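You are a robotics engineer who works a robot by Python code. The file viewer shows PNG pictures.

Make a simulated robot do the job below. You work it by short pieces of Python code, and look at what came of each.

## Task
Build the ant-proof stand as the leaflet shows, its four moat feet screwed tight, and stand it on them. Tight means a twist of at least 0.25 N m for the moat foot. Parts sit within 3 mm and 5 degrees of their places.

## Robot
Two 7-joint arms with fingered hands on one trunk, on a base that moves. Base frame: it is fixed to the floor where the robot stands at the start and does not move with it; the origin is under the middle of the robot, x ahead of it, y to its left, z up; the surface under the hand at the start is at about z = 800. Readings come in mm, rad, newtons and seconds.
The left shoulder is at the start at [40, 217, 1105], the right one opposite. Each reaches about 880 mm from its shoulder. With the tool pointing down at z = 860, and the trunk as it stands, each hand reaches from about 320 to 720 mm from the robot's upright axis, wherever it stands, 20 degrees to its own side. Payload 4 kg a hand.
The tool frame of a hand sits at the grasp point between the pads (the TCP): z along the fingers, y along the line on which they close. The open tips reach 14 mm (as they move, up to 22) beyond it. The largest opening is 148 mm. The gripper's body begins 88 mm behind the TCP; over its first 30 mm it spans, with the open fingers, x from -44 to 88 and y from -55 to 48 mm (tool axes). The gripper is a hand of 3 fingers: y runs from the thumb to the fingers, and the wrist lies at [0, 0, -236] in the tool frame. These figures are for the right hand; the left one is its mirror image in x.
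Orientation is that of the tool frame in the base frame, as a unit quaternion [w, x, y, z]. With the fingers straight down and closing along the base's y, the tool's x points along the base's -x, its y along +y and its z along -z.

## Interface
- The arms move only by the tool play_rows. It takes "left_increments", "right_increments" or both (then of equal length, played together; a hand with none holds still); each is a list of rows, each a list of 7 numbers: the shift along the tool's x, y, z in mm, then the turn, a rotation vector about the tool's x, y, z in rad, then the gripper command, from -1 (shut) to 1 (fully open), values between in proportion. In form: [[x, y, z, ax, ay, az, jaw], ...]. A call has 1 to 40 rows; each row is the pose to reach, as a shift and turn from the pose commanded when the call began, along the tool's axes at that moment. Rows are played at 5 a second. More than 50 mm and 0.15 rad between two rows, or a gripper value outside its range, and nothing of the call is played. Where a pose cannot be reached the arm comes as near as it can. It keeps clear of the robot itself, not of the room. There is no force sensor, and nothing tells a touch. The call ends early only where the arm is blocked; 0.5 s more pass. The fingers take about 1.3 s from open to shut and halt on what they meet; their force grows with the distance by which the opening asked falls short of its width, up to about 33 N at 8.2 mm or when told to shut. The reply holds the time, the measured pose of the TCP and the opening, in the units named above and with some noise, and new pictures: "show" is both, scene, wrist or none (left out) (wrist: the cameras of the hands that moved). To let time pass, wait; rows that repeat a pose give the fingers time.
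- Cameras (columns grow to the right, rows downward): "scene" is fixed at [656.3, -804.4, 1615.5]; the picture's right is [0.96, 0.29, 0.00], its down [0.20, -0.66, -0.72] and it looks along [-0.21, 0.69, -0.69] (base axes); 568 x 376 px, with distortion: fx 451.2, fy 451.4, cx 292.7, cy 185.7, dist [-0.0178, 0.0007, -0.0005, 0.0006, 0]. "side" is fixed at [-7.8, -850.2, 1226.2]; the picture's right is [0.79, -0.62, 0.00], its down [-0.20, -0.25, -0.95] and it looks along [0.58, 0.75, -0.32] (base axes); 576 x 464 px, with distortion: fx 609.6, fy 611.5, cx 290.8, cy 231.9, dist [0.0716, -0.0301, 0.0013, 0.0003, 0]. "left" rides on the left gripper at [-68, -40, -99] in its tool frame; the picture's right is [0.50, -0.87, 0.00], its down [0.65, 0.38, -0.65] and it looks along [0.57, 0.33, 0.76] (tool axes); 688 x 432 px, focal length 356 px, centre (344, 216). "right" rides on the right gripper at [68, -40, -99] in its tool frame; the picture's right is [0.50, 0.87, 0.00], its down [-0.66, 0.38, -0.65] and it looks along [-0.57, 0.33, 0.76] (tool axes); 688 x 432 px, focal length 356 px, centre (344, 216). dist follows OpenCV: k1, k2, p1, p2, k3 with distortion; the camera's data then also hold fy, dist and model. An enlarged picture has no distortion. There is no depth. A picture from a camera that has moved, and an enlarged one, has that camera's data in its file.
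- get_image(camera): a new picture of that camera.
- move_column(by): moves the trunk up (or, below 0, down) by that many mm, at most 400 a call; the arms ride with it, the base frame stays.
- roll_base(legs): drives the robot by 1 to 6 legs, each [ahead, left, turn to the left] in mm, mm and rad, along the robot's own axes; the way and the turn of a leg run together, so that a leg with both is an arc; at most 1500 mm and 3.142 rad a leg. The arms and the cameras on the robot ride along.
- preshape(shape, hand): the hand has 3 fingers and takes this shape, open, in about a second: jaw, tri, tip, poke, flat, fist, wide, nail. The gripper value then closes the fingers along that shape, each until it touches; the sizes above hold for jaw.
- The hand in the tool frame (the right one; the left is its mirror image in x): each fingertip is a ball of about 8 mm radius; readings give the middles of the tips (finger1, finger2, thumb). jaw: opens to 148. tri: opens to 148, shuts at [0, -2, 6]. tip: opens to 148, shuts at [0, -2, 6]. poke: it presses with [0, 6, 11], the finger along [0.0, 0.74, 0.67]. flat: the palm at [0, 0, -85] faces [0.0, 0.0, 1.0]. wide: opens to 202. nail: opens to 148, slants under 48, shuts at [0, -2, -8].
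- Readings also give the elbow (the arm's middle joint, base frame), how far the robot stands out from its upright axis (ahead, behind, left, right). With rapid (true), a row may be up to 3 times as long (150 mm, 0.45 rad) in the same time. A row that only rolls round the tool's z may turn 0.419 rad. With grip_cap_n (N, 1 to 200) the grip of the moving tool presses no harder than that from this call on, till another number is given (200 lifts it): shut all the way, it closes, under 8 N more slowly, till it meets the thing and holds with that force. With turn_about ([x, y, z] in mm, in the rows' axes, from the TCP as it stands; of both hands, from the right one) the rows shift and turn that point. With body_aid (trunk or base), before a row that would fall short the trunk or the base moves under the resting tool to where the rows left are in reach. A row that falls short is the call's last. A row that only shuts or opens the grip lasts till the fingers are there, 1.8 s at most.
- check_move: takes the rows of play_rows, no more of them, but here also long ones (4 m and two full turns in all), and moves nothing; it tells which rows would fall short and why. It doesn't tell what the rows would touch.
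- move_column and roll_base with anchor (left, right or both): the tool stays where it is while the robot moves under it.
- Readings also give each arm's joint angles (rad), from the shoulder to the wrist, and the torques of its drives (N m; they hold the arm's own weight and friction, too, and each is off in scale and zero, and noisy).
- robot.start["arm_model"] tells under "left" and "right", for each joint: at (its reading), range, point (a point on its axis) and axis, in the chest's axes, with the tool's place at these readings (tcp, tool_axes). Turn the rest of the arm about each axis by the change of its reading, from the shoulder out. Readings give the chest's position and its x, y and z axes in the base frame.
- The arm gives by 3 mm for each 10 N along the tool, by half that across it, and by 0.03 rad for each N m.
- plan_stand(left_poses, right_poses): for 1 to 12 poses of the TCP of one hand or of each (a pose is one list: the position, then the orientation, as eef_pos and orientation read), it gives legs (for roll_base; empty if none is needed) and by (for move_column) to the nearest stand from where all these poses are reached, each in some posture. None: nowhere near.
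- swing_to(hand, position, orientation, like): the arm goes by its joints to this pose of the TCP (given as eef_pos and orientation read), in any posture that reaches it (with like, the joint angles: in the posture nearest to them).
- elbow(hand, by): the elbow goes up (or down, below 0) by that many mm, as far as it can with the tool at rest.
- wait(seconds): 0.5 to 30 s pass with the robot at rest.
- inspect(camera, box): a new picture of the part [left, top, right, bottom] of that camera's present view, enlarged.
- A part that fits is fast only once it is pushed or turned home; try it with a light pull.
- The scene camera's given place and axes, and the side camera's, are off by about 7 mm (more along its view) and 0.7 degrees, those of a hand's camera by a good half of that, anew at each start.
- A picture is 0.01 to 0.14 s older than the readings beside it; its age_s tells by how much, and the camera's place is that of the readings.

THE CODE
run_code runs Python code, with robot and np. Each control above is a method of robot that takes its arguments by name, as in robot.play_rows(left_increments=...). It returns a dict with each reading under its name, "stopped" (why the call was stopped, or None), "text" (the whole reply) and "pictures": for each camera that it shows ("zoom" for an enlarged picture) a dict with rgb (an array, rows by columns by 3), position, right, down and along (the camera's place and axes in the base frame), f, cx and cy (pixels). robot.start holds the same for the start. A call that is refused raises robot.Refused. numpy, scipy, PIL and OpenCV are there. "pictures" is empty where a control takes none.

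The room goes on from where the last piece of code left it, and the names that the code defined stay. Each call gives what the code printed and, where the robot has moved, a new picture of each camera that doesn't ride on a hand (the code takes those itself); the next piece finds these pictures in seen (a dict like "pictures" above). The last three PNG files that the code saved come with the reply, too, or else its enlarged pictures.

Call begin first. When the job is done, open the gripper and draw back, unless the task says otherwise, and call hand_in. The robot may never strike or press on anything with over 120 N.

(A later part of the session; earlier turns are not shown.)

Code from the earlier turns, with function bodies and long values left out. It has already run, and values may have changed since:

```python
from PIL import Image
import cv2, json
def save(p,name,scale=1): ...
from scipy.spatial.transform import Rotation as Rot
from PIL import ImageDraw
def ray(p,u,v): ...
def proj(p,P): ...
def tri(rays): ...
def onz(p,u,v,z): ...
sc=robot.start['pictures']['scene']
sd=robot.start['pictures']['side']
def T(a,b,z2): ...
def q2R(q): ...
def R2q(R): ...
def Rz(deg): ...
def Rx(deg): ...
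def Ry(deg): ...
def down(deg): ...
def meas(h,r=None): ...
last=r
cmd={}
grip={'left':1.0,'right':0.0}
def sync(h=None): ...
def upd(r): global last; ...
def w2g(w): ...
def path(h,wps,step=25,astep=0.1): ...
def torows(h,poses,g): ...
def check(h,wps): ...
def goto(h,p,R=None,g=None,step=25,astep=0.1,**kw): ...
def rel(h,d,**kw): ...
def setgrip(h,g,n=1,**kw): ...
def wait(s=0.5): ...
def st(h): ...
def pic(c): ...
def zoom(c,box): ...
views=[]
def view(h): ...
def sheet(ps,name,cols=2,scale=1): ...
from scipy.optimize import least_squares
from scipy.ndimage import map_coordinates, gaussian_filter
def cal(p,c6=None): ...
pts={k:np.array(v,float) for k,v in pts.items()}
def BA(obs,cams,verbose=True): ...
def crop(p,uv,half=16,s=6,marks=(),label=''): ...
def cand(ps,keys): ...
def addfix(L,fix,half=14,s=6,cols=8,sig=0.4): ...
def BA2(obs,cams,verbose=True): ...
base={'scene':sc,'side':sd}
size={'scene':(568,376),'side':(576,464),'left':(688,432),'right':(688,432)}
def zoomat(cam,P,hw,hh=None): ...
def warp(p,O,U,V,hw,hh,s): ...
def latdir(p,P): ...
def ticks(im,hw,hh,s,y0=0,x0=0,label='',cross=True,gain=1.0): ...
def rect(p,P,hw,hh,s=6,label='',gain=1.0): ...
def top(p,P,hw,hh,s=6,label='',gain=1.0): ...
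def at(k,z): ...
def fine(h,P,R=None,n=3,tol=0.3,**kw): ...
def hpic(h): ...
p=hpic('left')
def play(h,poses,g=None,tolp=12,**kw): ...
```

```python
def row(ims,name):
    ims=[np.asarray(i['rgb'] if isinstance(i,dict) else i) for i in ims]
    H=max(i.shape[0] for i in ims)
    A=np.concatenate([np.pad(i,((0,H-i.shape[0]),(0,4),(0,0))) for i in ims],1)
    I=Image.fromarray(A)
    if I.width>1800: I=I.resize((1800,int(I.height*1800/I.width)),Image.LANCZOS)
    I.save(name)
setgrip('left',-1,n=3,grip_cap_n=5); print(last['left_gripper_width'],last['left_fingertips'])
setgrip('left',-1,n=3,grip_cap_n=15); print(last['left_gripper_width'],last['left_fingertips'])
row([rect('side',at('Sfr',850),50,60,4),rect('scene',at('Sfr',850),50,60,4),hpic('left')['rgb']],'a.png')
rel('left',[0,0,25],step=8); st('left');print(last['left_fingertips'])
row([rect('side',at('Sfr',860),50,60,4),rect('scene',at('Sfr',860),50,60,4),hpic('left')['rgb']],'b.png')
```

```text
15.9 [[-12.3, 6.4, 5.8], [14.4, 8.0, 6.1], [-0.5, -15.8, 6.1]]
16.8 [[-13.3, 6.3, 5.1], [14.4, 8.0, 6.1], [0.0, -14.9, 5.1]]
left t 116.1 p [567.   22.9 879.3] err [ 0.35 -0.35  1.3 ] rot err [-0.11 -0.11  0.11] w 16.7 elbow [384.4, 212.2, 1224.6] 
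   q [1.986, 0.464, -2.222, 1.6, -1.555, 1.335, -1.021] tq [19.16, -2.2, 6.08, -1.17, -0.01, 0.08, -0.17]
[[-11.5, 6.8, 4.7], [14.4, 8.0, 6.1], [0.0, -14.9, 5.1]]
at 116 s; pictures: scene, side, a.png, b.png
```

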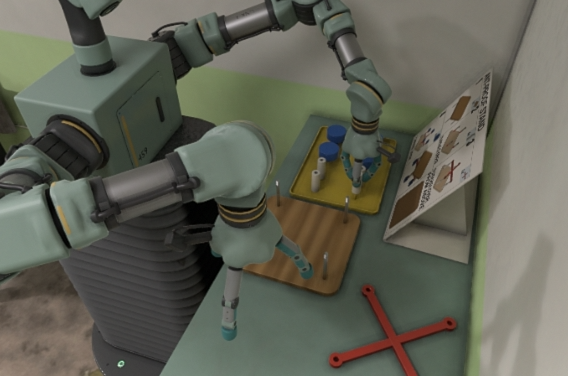

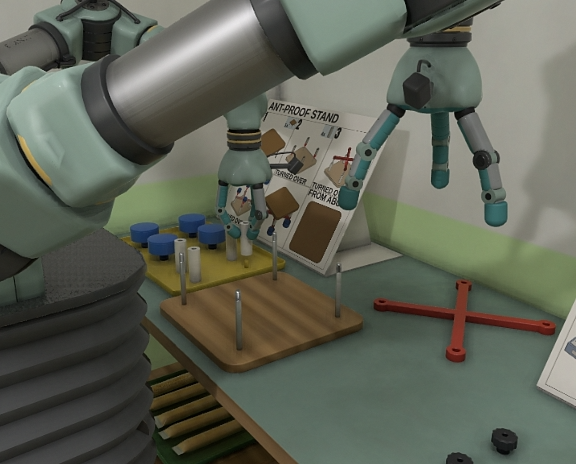

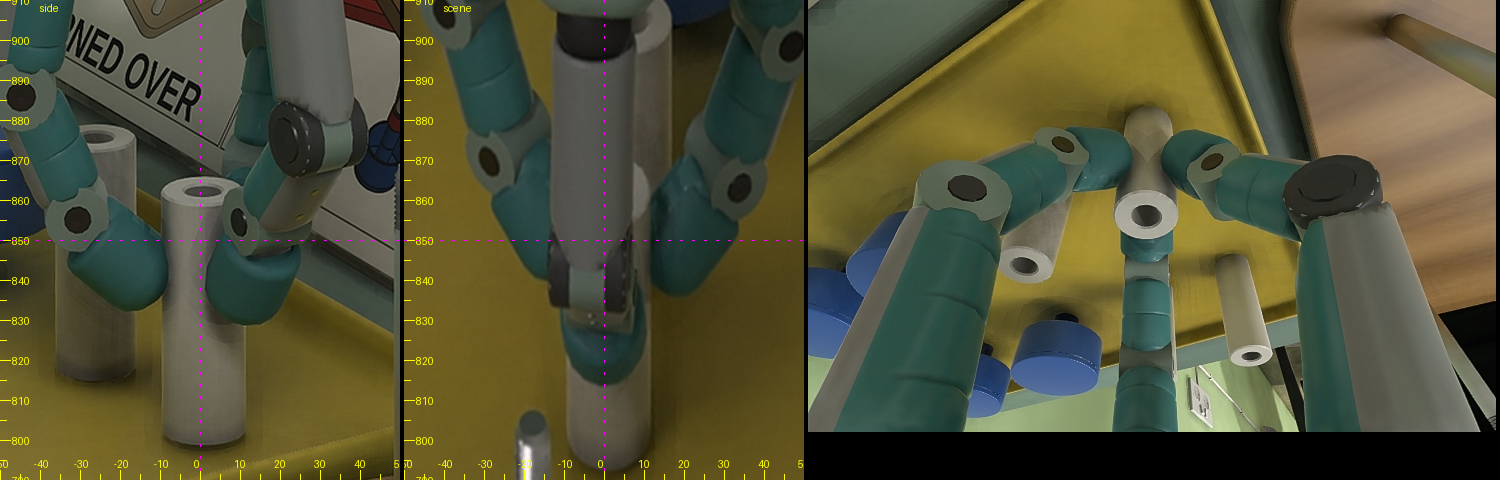

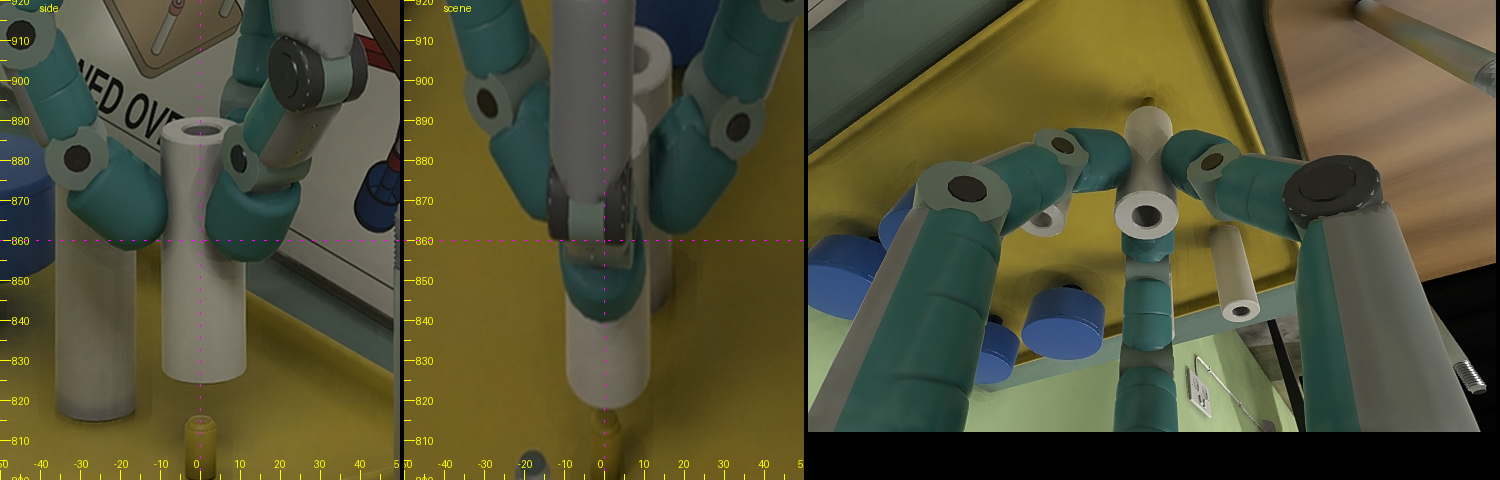

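```python
def axis_off(p,P,r,z0,z1,search=5,s=10):
    # lateral offset (mm) of an upright cylinder of radius r, seen between heights z0..z1, from the point P
    O=np.array([P[0],P[1],(z0+z1)/2]); hw=r+search+2
    im=warp(p,O,latdir(p,O),np.array([0,0,1.]),hw,(z1-z0)/2,s).astype(float)
    prof=gaussian_filter(im.mean(0),(1.5,0)); g=np.linalg.norm(np.gradient(prof,axis=0),axis=1)
    xs=(np.arange(len(g))+.5)/s-hw; best=None
    for rr in np.arange(r-0.4,r+0.41,0.05):
        c=np.arange(-search,search,0.05); sc_=np.sqrt(np.interp(c-rr,xs,g)*np.interp(c+rr,xs,g))
        j=sc_.argmax()
        if best is None or sc_[j]>best[2]: best=(c[j],rr,sc_[j])
    return best
def solve2(ps,P,offs):
    A=np.array([latdir(p,P)[:2] for p in ps]); return np.linalg.lstsq(A,np.array(offs),rcond=None)[0]
def align_meas(k,zb,r=10.5,zr=((3,15),(-3,8)),name='a.png',stud=((-32,-18),(-32,-18)),extra=None):
    P=at(k,898); ps=[zoomat(c,at(k,900),30,40) for c in('side','scene')]
    a=[axis_off(p,P,r,zb+z[0],zb+z[1]) for p,z in zip(ps,zr)]
    b=[axis_off(p,P,4,898+z[0],898+z[1],3) for p,z in zip(ps,stud)]
    print('part',np.array(a).ravel(),'stud',np.array(b).ravel())
    d=solve2(ps,P,[x[0]-y[0] for x,y in zip(a,b)]); print('part - stud',d)
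    row([rect(p,at(k,900),30,40,6,gain=1.3) for p in ps]+([extra] if extra is not None else []),name)
    return d
goto('left',at('Sfr',975)); goto('left',at('FR',975)); goto('left',at('FR',955),step=10); fine('left',at('FR',955)); st('left')
d=align_meas('FR',904,extra=hpic('left'))
```

```text
left t 124.3 p [ 553.  -241.5  955.9] err [0.84 2.37 0.9 ] rot err [0.46 0.23 0.11] w 16.5 elbow [401.9, -12.0, 1244.8] 
   q [2.012, -0.152, -2.051, 1.126, -1.396, 1.583, -0.956] tq [19.17, 1.73, 5.23, -2.62, 0.0, -0.08, -0.13]
part [-0.6  10.45  9.9   0.65 10.5   9.51] stud [-0.1   4.05 13.39  0.35  3.9   2.27]
part - stud [0.14 0.89]
at 124 s; pictures: scene, side, a.png
```

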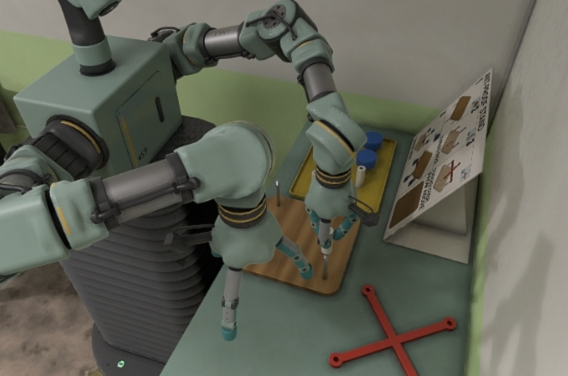

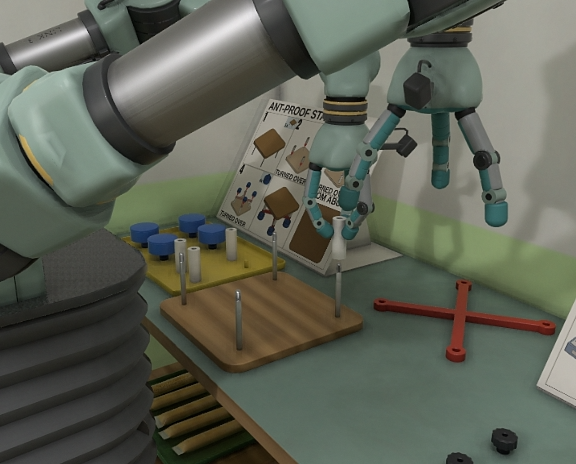

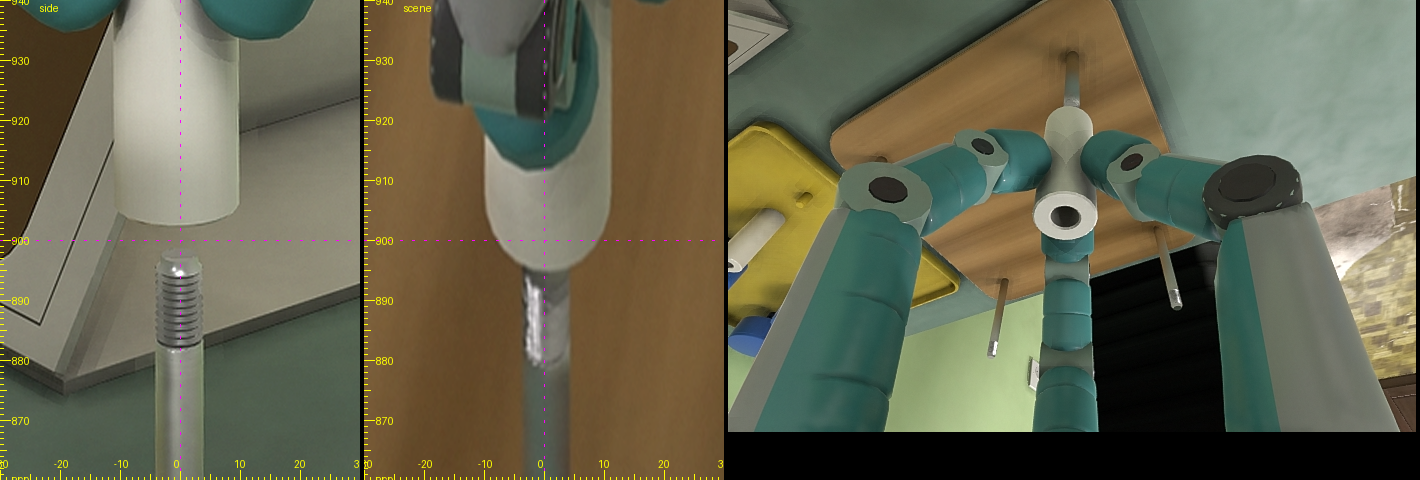

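```python
for i in range(3): wait(0.5); print(meas('left')[0])
for d_ in [(0,-1,0),(0,0,0),(0,0,0),(0,0,-2),(0,0,0)]:
    rel('left',d_); a=meas('left')[0]; wait(0.5); print(d_,a,meas('left')[0],last['left_joint angles'],last['chest position'])
d=align_meas('FR',903)
```

```text
[ 553.2 -241.5  956.1]
[ 553.2 -241.5  956.1]
[ 553.1 -241.5  956. ]
(0, -1, 0) [ 553.6 -242.8  956. ] [ 553.7 -242.8  955.7] [2.011, -0.155, -2.051, 1.119, -1.395, 1.585, -0.958] [34.3, -148.9, 1105.4]
(0, 0, 0) [ 553.6 -242.8  955.8] [ 553.7 -242.8  955.8] [2.011, -0.155, -2.051, 1.119, -1.395, 1.585, -0.958] [34.3, -148.9, 1105.4]
(0, 0, 0) [ 553.7 -242.8  955.8] [ 553.7 -242.8  955.8] [2.011, -0.155, -2.051, 1.119, -1.395, 1.585, -0.958] [34.3, -148.9, 1105.4]
(0, 0, -2) [ 552.3 -243.2  954.4] [ 552.3 -243.4  954.3] [2.009, -0.155, -2.049, 1.122, -1.396, 1.581, -0.953] [34.3, -148.9, 1105.4]
(0, 0, 0) [ 552.3 -243.4  954.4] [ 552.4 -243.4  954.4] [2.009, -0.155, -2.049, 1.122, -1.396, 1.581, -0.953] [34.3, -148.9, 1105.4]
part [-0.   10.45  9.31  0.3  10.45 10.27] stud [-0.1   4.05 13.37  0.4   3.95  2.33]
part - stud [-0.06 -0.21]
at 133 s; pictures: scene, side, a.png
```

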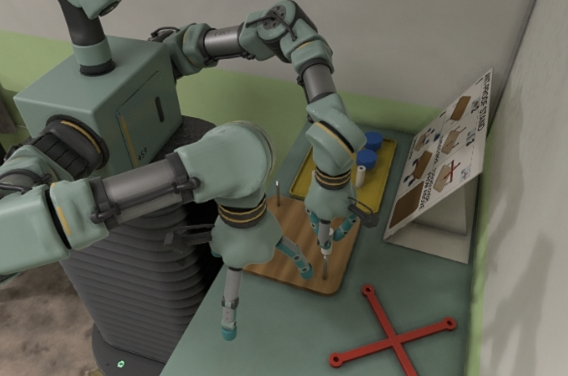

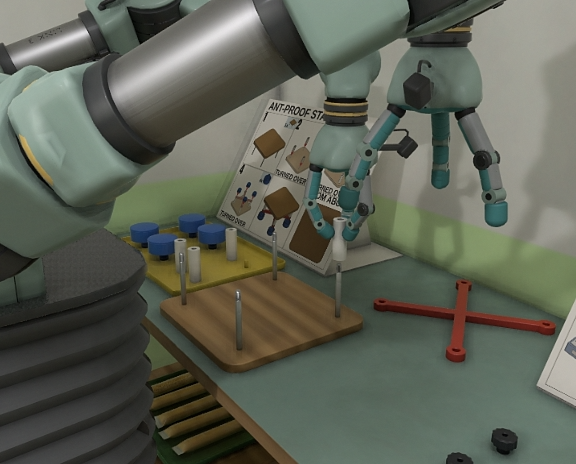

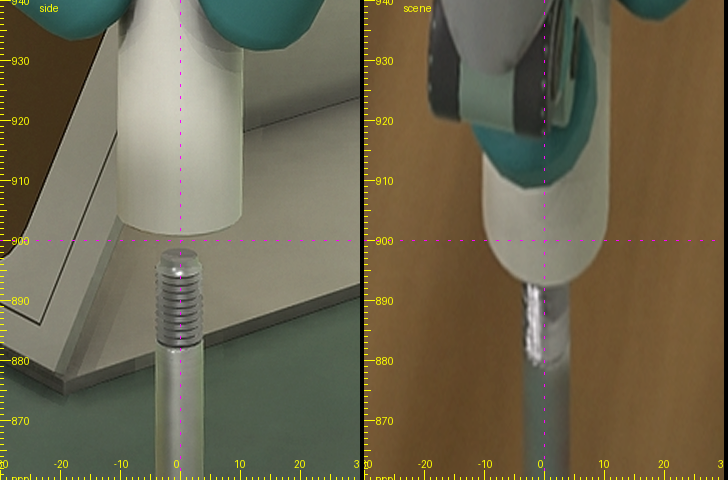

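```python
rel('left',[0,0,-14],step=2); st('left')
row([rect(c,at('FR',895),30,45,6,gain=1.3) for c in('side','scene')]+[hpic('left')],'a.png')
```

```text
left t 134.6 p [ 553.9 -243.7  940.6] err [1.74 1.17 1.6 ] rot err [0.46 0.11 0.11] w 16.2 elbow [402.1, -10.4, 1233.0] 
   q [1.986, -0.154, -2.056, 1.136, -1.407, 1.552, -0.93] tq [19.03, 1.99, 4.3, -1.79, -0.14, -0.12, -0.1]
at 135 s; pictures: scene, side, a.png
```

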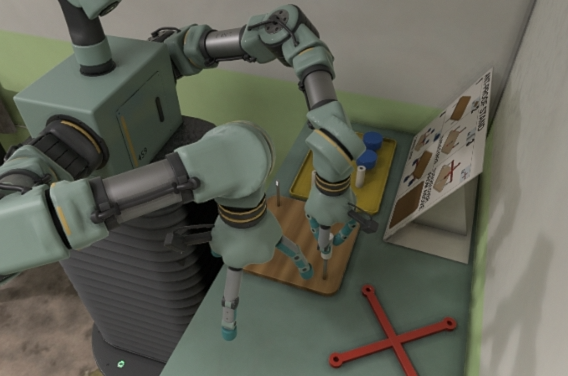

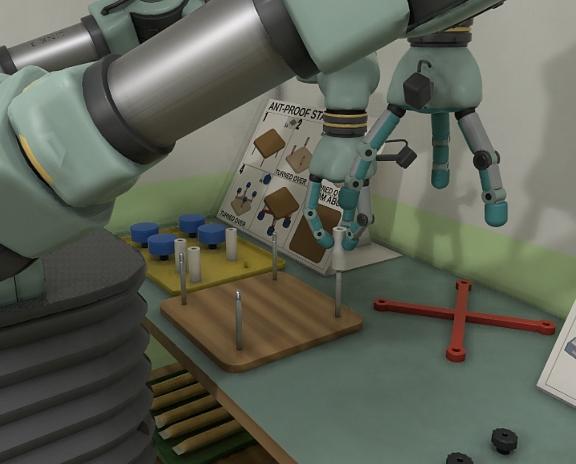

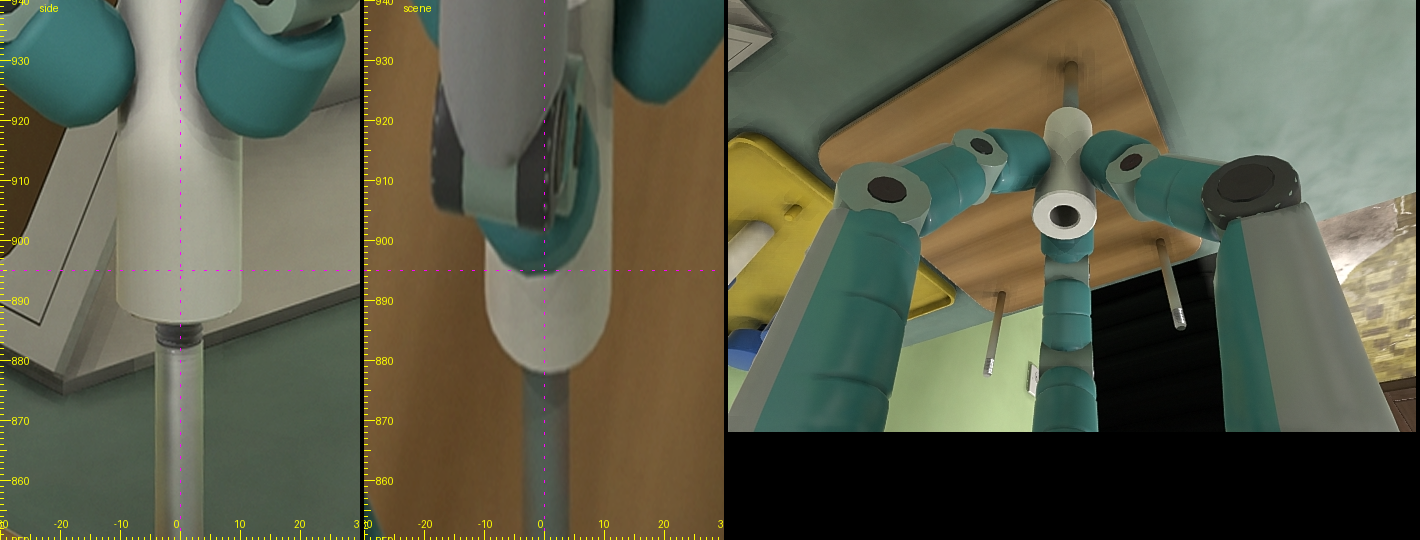

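```python
rel('left',[-1,0,-38],step=5); st('left')
rel('left',[0,0,862.3-meas('left')[0][2]],step=5); st('left')
a=[rect(c,at('FR',850),30,55,5,gain=1.3) for c in('side','scene')]
setgrip('left',w2g(46),n=2)
goto('left',at('FR',950),step=15); st('left')
row(a+[rect(c,at('FR',850),30,55,5,gain=1.3) for c in('side','scene')],'a.png')
```

```text
left t 136.9 p [ 551.7 -244.2  903.8] err [0.54 0.67 2.8 ] rot err [0.46 0.11 0.11] w 16.3 elbow [412.6, -11.0, 1214.9] 
   q [1.925, -0.152, -2.072, 1.166, -1.435, 1.482, -0.869] tq [19.96, 1.94, 4.43, -1.95, -0.07, 0.01, -0.09]
left t 139.3 p [ 552.8 -244.4  863.1] err [1.64 0.47 3.6 ] rot err [ 0.46 -0.11  0.  ] w 16.2 elbow [415.0, -10.2, 1188.9] 
   q [1.854, -0.157, -2.096, 1.175, -1.468, 1.41, -0.817] tq [17.55, 1.03, 4.56, -0.56, -0.03, 0.06, -0.18]
left t 142.6 p [ 552.5 -242.7  951.4] err [0.34 1.17 1.4 ] rot err [0.46 0.11 0.  ] w 46.1 elbow [399.0, -9.9, 1240.1] 
   q [2.0, -0.148, -2.044, 1.133, -1.408, 1.578, -0.944] tq [19.5, 2.73, 4.64, -2.74, -0.1, -0.02, -0.07]
at 143 s; pictures: scene, side, a.png
```

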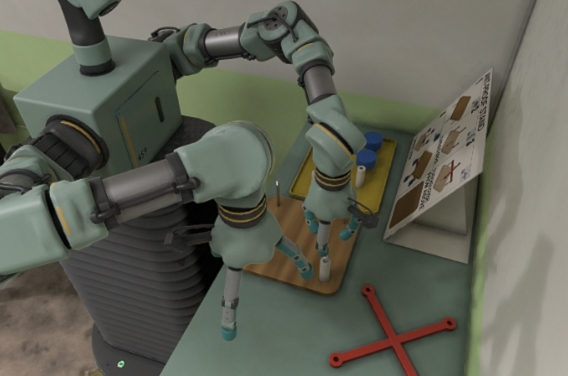

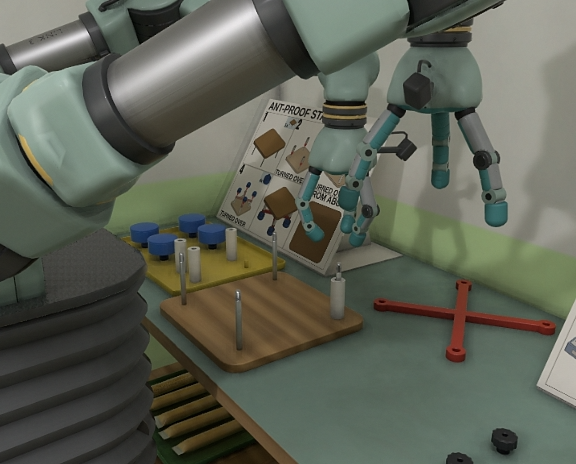

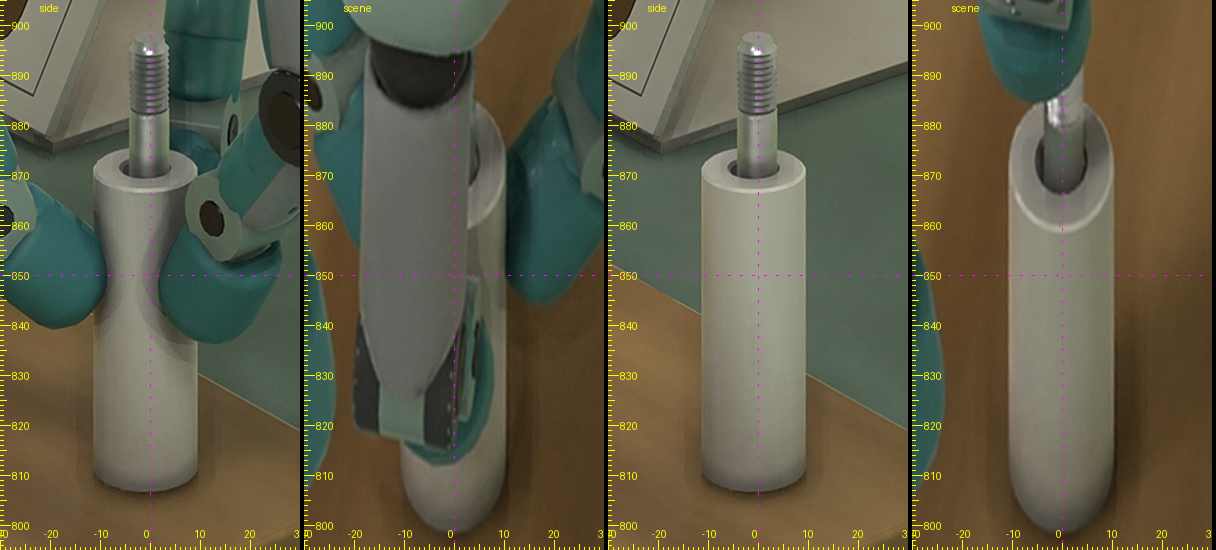

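```python
def near(h,P,R=None,**kw):
    # go there, then one damped correction
    P=np.array(P,float); goto(h,P,R,**kw)
    e=P-meas(h)[0]
    if np.linalg.norm(e)>1.0:
        goto(h,cmd[h][0]+0.8*e); cmd[h]=(P,cmd[h][1])
def elb(h='left',lim=262):
    y=last['left_elbow'][1]
    if y>lim: print('ELBOW',last['left_elbow'])
    return y
def pick_sleeve(s,yaw=0):
    near('left',at(s,950),down(yaw),g=w2g(46)); elb()
    near('left',at(s,885),step=15); elb()
    p=hpic('left'); im=top(p,at(s,861.4),25,25)
    near('left',at(s,853),step=8); st('left')
    setgrip('left',-1,n=3,grip_cap_n=5); setgrip('left',-1,n=3,grip_cap_n=15)
    print(last['left_gripper_width'],last['left_fingertips'])
    assert 13<last['left_gripper_width']<22
    rel('left',[0,0,25],step=6); goto('left',at(s,975))
    return im
def over(k,z=955,R=None):
    goto('left',at(k,975),R); near('left',at(k,z+4),step=10); rel('left',[0,0,-4],step=2); st('left')
im=pick_sleeve('Sfl'); over('FL')
d=align_meas('FL',905,extra=hpic('left')); row([im],'b.png')
```

```text
left t 150.3 p [567.4  75.2 853.6] err [-0.81 -0.14  0.6 ] rot err [0.46 0.11 0.  ] w 46.1 elbow [375.5, 250.2, 1197.5] 
   q [1.932, 0.576, -2.218, 1.606, -1.641, 1.347, -1.089] tq [18.55, -4.2, 6.85, -1.09, -0.06, 0.01, 0.0]
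16.8 [[-14.0, 7.9, 5.4], [12.6, 6.9, 6.1], [-0.5, -15.3, 4.9]]
left t 159.7 p [560.8 -74.4 955.4] err [ 0.11 -0.65  0.4 ] rot err [0.23 0.11 0.  ] w 16.7 elbow [394.5, 142.4, 1257.3] 
   q [2.053, 0.276, -2.072, 1.503, -1.513, 1.525, -0.984] tq [19.29, -1.85, 5.55, -1.74, -0.22, -0.2, -0.04]
part [ 2.85 10.7   4.14  2.1  10.55  6.97] stud [0.15 4.   5.9  0.3  3.95 7.64]
part - stud [ 2.04 -1.78]
at 160 s; pictures: scene, side, a.png, b.png
```

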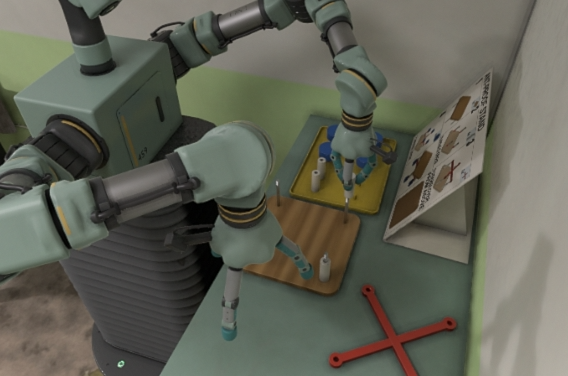

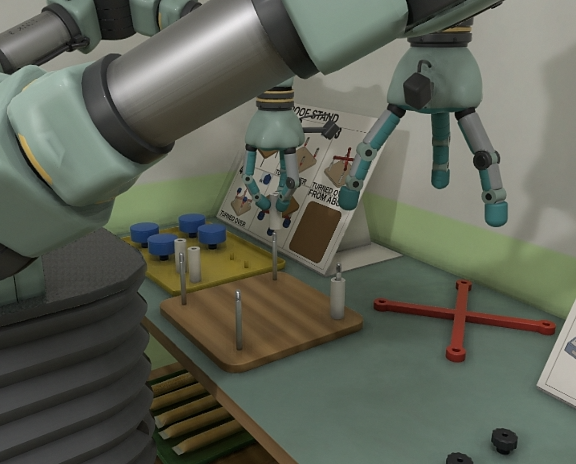

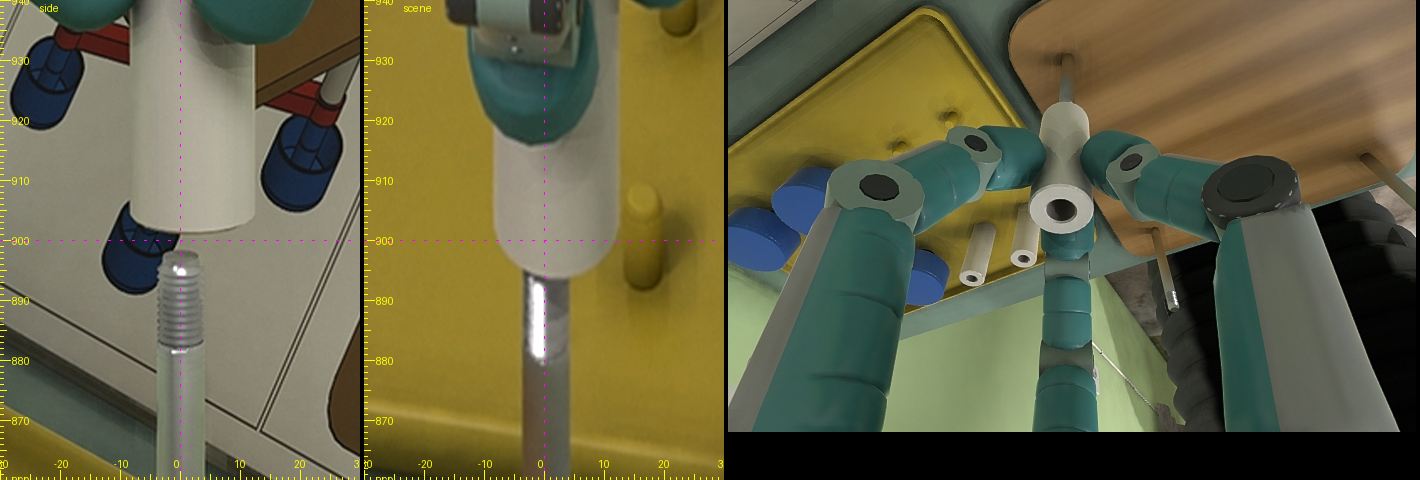

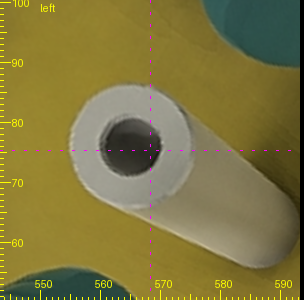

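```python
def axis_off(p,P,r,z0,z1,search=5,s=10):
    O=np.array([P[0],P[1],(z0+z1)/2]); hw=r+search+2
    im=warp(p,O,latdir(p,O),np.array([0,0,1.]),hw,(z1-z0)/2,s).astype(float)
    im=gaussian_filter(im,(3,1.2,0)); g=np.linalg.norm(np.gradient(im,axis=1),axis=2)
    g=np.sqrt(g).mean(0)**2
    xs=(np.arange(len(g))+.5)/s-hw; best=None
    for rr in np.arange(r-0.15,r+0.11,0.05):
        c=np.arange(-search,search,0.05); sc_=np.sqrt(np.interp(c-rr,xs,g)*np.interp(c+rr,xs,g))
        j=sc_.argmax()
        if best is None or sc_[j]>best[2]: best=(c[j],rr,sc_[j])
    return best
rel('left',[-2,0.6,-1]); st('left')
d=align_meas('FL',904)
```

```text
left t 160.3 p [557.2 -74.9 953.5] err [-1.49 -1.75 -0.5 ] rot err [0.23 0.11 0.  ] w 16.7 elbow [394.3, 145.0, 1259.7] 
   q [2.053, 0.281, -2.072, 1.515, -1.515, 1.52, -0.974] tq [20.83, -0.73, 5.78, -2.15, -0.21, -0.15, 0.08]
part [ 0.5  10.35  2.54 -0.2  10.55  7.39] stud [0.15 4.   5.82 0.3  3.95 7.98]
part - stud [-0.36 -1.09]
at 160 s; pictures: scene, side, a.png
```

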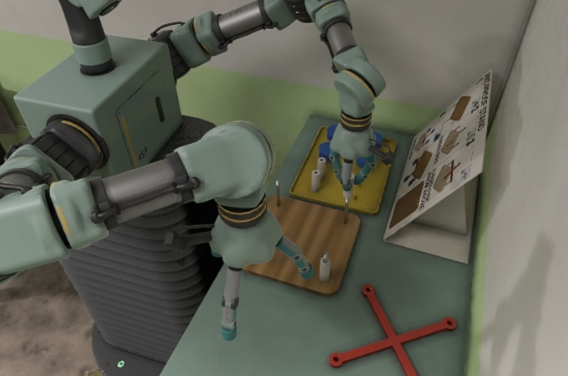

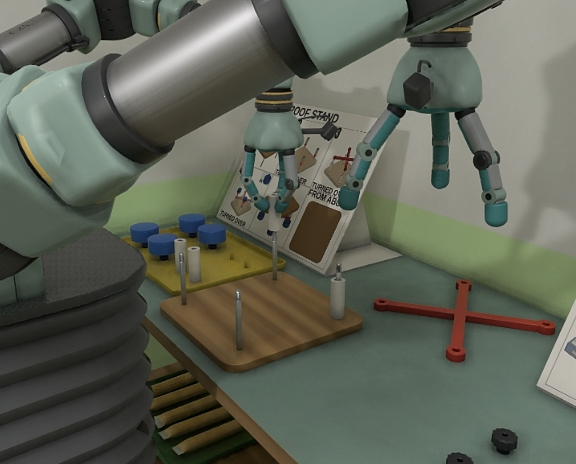

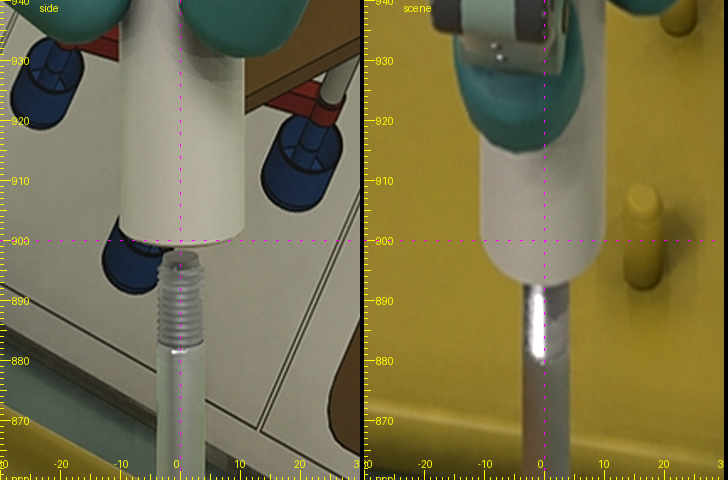

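```python
def hole_px(p):
    # dark bore of the held sleeve near the picture's centre
    g=np.asarray(p['rgb']).astype(float).mean(2)[185:245,310:365]
    g=gaussian_filter(g,1); Y,X=np.mgrid[185:245,310:365]
    k=np.zeros((45,45),np.float32); yy,xx=np.mgrid[-22:23,-22:23]; rr=np.hypot(xx,yy*1.25)
    k[rr<11]=-1/(rr<11).sum(); m=(rr>16)&(rr<22); k[m]=1/m.sum()
    f=cv2.filter2D(np.asarray(p['rgb']).astype(np.float32).mean(2),-1,k)[185:245,310:365]
    j=np.unravel_index(f.argmax(),f.shape); return np.array([X[j],Y[j]])
def seat_sleeve(k,c=(0,0)):
    h0=hole_px(hpic('left'))
    rel('left',[c[0],c[1],-13],step=2); h1=hole_px(hpic('left')); print('bore px',h0,h1); st('left')
    a=[rect(c_,at(k,895),25,55,5,gain=1.3) for c_ in('side','scene')]
    if np.abs(h1-h0).max()>5:
        row(a+[hpic('left')],'a.png'); raise RuntimeError('slipped')
    rel('left',[0,0,-38],step=5); h1=hole_px(hpic('left')); print(h1)
    if np.abs(h1-h0).max()>7:
        row(a+[hpic('left')],'a.png'); raise RuntimeError('slipped')
    rel('left',[0,0,862.5-meas('left')[0][2]],step=5); st('left')
    setgrip('left',w2g(46),n=2)
    rel('left',[0,0,100],step=15)
    row(a+[rect(c_,at(k,850),25,55,5,gain=1.3) for c_ in('side','scene')],'a.png')
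seat_sleeve('FL',(0.3,0.6))
```

```text
bore px [334 210] [333 210]
left t 162.2 p [559.7 -74.  939.8] err [ 0.71 -1.45 -1.2 ] rot err [0.23 0.11 0.  ] w 16.7 elbow [399.8, 147.3, 1250.5] 
   q [2.03, 0.284, -2.077, 1.525, -1.529, 1.496, -0.956] tq [18.78, -1.89, 6.08, -2.06, -0.27, -0.18, -0.08]
[333 210]
left t 166.5 p [558.5 -73.6 862.6] err [-0.49 -1.05 -0.1 ] rot err [0.23 0.   0.  ] w 16.7 elbow [414.6, 146.2, 1205.5] 
   q [1.894, 0.281, -2.108, 1.553, -1.611, 1.363, -0.845] tq [18.66, -0.41, 4.56, -0.6, -0.36, 0.26, 0.0]
at 170 s; pictures: scene, side, a.png
```

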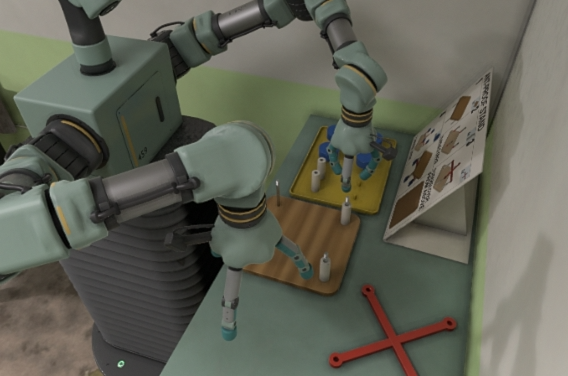

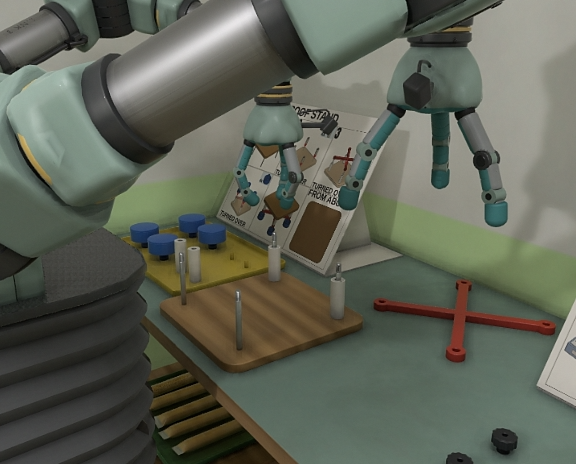

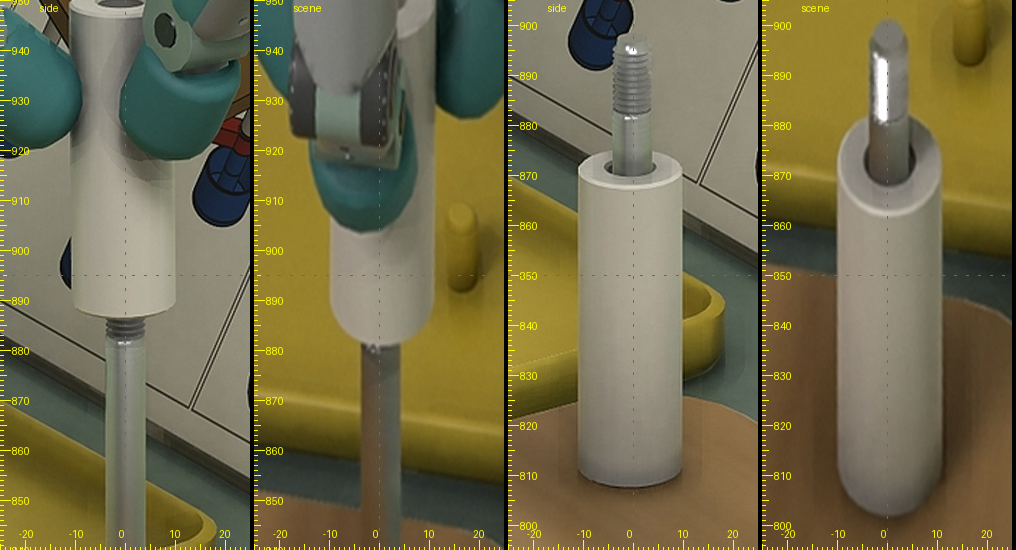

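```python
print(check('right',[([340,-540,1110],down(0))]))
goto('right',[340,-540,1110],down(0),g=-0.3); st('right')
goto('left',[500,-30,960]); st('left')
upd(robot.elbow(hand='left',by=70)); st('left')
goto('left',at('Snr',950)); st('left')
```

```text
every row is in reach
right fingertips at the last pose, as now bent (base frame): [[270.0, -500.0, 1102.0], [412.0, -500.0, 1102.0], [341.0, -623.0, 1103.0]]
right t 171.9 p [ 339.9 -541.9 1107. ] err [-0.1 -1.9 -3. ] rot err [ 0.   -0.23 -0.23] w 47.0 elbow [136.7, -700.7, 1228.1] 
   q [2.763, 1.246, -2.131, 2.028, -1.997, 2.517, 1.367] tq [6.49, -16.98, 6.73, -3.22, -0.17, -0.14, 0.12]
left t 173.2 p [500.7 -30.3 960.1] err [ 0.7 -0.3  0.1] rot err [0.11 0.   0.  ] w 46.3 elbow [363.7, 204.5, 1274.0] 
   q [2.138, 0.449, -2.086, 1.82, -1.543, 1.47, -0.834] tq [18.29, -3.18, 6.01, -2.16, -0.01, -0.04, -0.15]
left t 174.6 p [499.4 -29.  960.5] err [-0.6  1.   0.5] rot err [0.23 0.23 0.  ] w 46.3 elbow [332.7, 140.1, 1348.3] 
   q [2.381, 0.244, -2.501, 1.817, -1.061, 1.08, -0.967] tq [16.35, -2.58, 3.46, -2.71, -0.08, -0.07, -0.1]
left t 175.7 p [462.5  25.1 950.7] err [ 1.06 -1.07  0.7 ] rot err [ 0.11  0.11 -0.11] w 46.3 elbow [315.4, 219.9, 1332.1] 
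   q [2.384, 0.471, -2.449, 2.019, -1.311, 1.136, -0.843] tq [15.49, -3.93, 4.56, -2.06, -0.07, -0.03, -0.11]
at 176 s; pictures: scene, side
```

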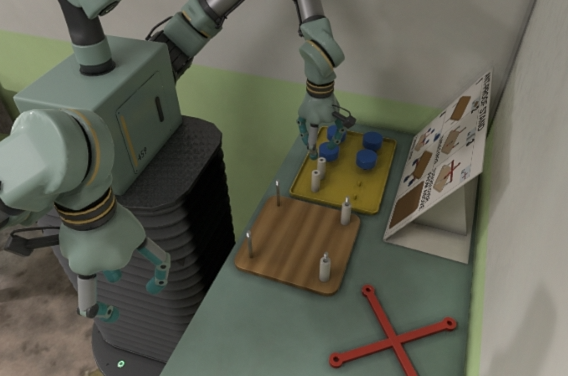

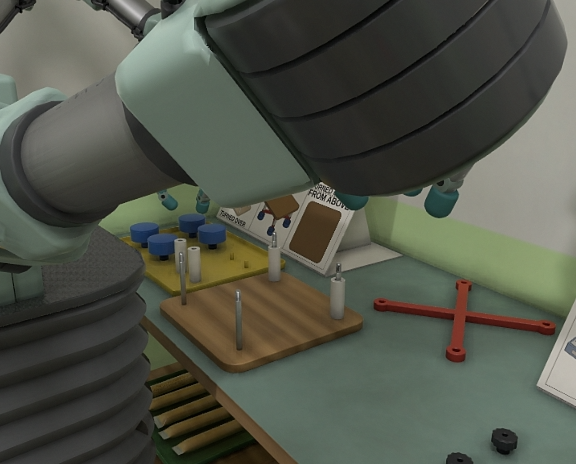

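```python
AM=robot.start['arm_model']
def fk(h,q):
    m=AM[h]; R=np.eye(3); t=np.zeros(3); P=[]
    for i in range(7):
        a=np.array(m['axis'][i]); p=np.array(m['point'][i]); P.append(R@p+t)
        Ri=Rot.from_rotvec(a/np.linalg.norm(a)*(q[i]-m['at'][i])).as_matrix()
        t=t+R@(p-Ri@p); R=R@Ri
    return R@np.array(m['tcp'])+t,R@np.array(m['tool_axes']).T,np.array(P)
def chest(r=None):
    r=r or last; return np.array(r['chest position']),np.array(r['chest axes']).T
def fkw(h,q,ch=None):
    c,C=ch or chest(); p,R,P=fk(h,q); return c+C@p,C@R,P@C.T+c
p,R,P=fkw('left',last['left_joint angles']); print(p,meas('left')[0],P[3],last['left_elbow'])
def ik(h,Pt,Rt,q0,ch=None,fix=None,margin=0.03):
    rg=np.array(AM[h]['range']); lo,hi=rg[:,0]+margin,rg[:,1]-margin
    q0=np.clip(q0,lo+1e-3,hi-1e-3)
    def f(q):
        p,R,_=fkw(h,q,ch); e=[p-Pt,200*Rot.from_matrix(R@Rt.T).as_rotvec(),0.05*(q-q0)]
        if fix: e.append([100*(q[i]-v) for i,v in fix.items()])
        return np.concatenate(e)
    s=least_squares(f,q0,bounds=(lo,hi)); return s.x,np.linalg.norm(s.fun[:6])
c0,C0=chest()
for dz in (0,100):
  for dy,yaw in ((0,0),(-60,0),(-120,0),(0,-15),(0,15)):
    out=[]
    for k in ['Snl','Fnr','Ffr','Fnl','Ffl']:
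        ch=(c0+[0,dy,dz],Rz(yaw)@C0)
        e=[]
        for j3 in(-2.5,-2.2):
            q,err=ik('left',at(k,840),down(0),np.array(last['left_joint angles']),ch,{2:j3}); e.append(int(fkw('left',q,ch)[2][3][1]) if err<1 else None)
        out.append((k,e))
    print(dz,dy,yaw,out)
```

```text
[456.4   26.38 951.68] [462.5  25.1 950.7] [ 312.52  217.49 1331.46] [315.4, 219.9, 1332.1]
0 0 0 [('Snl', [261, 298]), ('Fnr', [323, 348]), ('Ffr', [261, 289]), ('Fnl', [369, 384]), ('Ffl', [301, 323])]
0 -60 0 [('Snl', [253, 280]), ('Fnr', [299, 316]), ('Ffr', [232, 256]), ('Fnl', [328, 339]), ('Ffl', [260, 278])]
0 -120 0 [('Snl', [232, 251]), ('Fnr', [263, 275]), ('Ffr', [195, 214]), ('Fnl', [279, 287]), ('Ffl', [210, 224])]
0 0 -15 [('Snl', [309, 325]), ('Fnr', [367, 371]), ('Ffr', [308, 322]), ('Fnl', [399, 398]), ('Ffl', [345, 353])]
0 0 15 [('Snl', [210, 262]), ('Fnr', [270, 311]), ('Ffr', [210, 242]), ('Fnl', [318, 348]), ('Ffl', [248, 272])]
100 0 0 [('Snl', [253, 291]), ('Fnr', [313, 339]), ('Ffr', [251, 279]), ('Fnl', [358, 375]), ('Ffl', [290, 312])]
100 -60 0 [('Snl', [243, 271]), ('Fnr', [288, 307]), ('Ffr', [222, 245]), ('Fnl', [318, 330]), ('Ffl', [248, 266])]
100 -120 0 [('Snl', [222, 242]), ('Fnr', [252, 266]), ('Ffr', [184, 203]), ('Fnl', [269, 279]), ('Ffl', [197, 211])]
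100 0 -15 [('Snl', [289, 310]), ('Fnr', [348, 358]), ('Ffr', [290, 308]), ('Fnl', [387, 389]), ('Ffl', [327, 339])]
100 0 15 [('Snl', [215, 262]), ('Fnr', [271, 307]), ('Ffr', [206, 234]), ('Fnl', [315, 343]), ('Ffl', [241, 261])]
at 176 s; pictures: none, as the robot has not moved
```

```python
im=pick_sleeve('Snr'); over('NR')
d=align_meas('NR',905,extra=hpic('left')); row([im],'b.png')
```

```text
left t 180.4 p [461.6  25.3 853.9] err [ 0.16 -0.87  0.9 ] rot err [0.23 0.11 0.  ] w 46.3 elbow [362.4, 251.5, 1225.1] 
   q [2.011, 0.593, -2.227, 2.053, -1.754, 1.257, -0.627] tq [16.49, -3.58, 5.87, 0.04, -0.17, -0.06, 0.06]
18.3 [[-13.0, 6.0, 5.5], [12.6, 7.2, 5.7], [-0.2, -15.4, 5.2]]
left t 191.0 p [ 383.9 -234.4  955.7] err [1.79 0.85 0.7 ] rot err [0.23 0.23 0.  ] w 18.3 elbow [382.2, 25.1, 1290.9] 
   q [2.135, -0.038, -1.874, 1.841, -1.452, 1.367, -0.279] tq [15.98, 0.7, 5.55, -1.84, -0.2, -0.21, -0.01]
part [ 1.5  10.55 21.34  1.35 10.5  14.73] stud [-0.15  4.    7.68  0.5   3.95  6.1 ]
part - stud [ 1.38 -0.91]
at 191 s; pictures: scene, side, a.png, b.png
```

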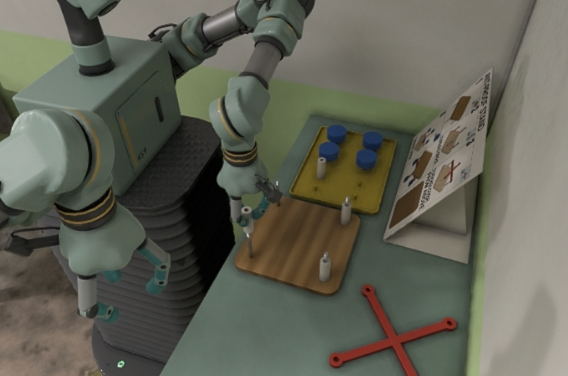

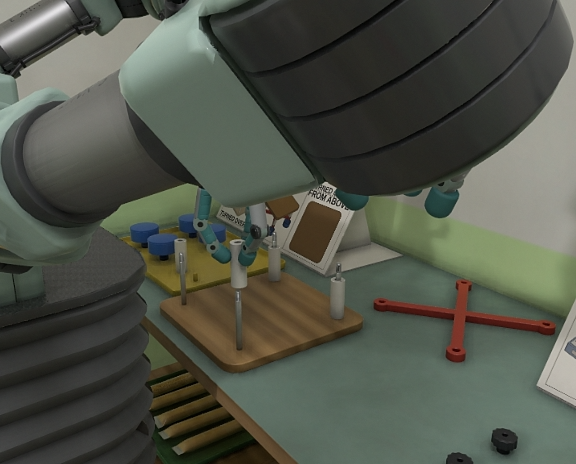

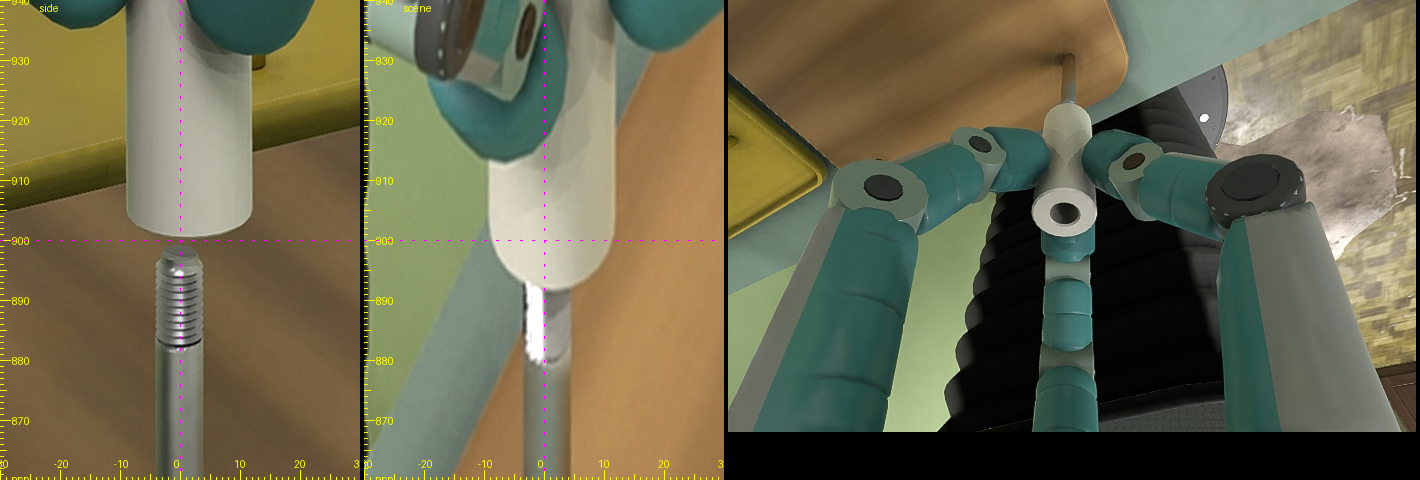

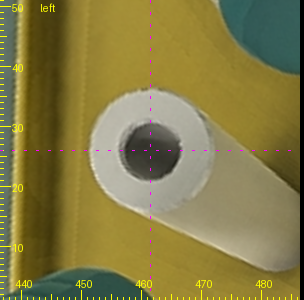

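```python
rel('left',[-1.0,0.8,-1]); d=align_meas('NR',904,name='b.png')
if np.linalg.norm(d)<1.0: seat_sleeve('NR',-0.6*d)
```

```text
part [-0.35 10.5  22.36  0.15 10.5  13.29] stud [-0.15  4.    7.66  0.5   3.95  6.05]
part - stud [-0.32 -0.13]
bore px [338 213] [338 213]
left t 193.3 p [ 383.4 -235.3  940.7] err [ 2.1  -0.93 -0.3 ] rot err [0.23 0.11 0.  ] w 18.3 elbow [384.3, 24.1, 1284.8] 
   q [2.112, -0.044, -1.89, 1.855, -1.475, 1.34, -0.25] tq [15.49, 1.25, 5.31, -2.07, -0.22, -0.14, -0.12]
[338 213]
left t 197.4 p [ 381.8 -233.8  861.3] err [ 0.5   0.57 -0.3 ] rot err [0.23 0.23 0.  ] w 18.3 elbow [405.4, 9.9, 1235.4] 
   q [1.976, -0.093, -2.0, 1.883, -1.613, 1.211, -0.103] tq [15.24, -0.35, 3.95, -0.04, -0.26, -0.06, -0.02]
at 201 s; pictures: scene, side, b.png, a.png
```

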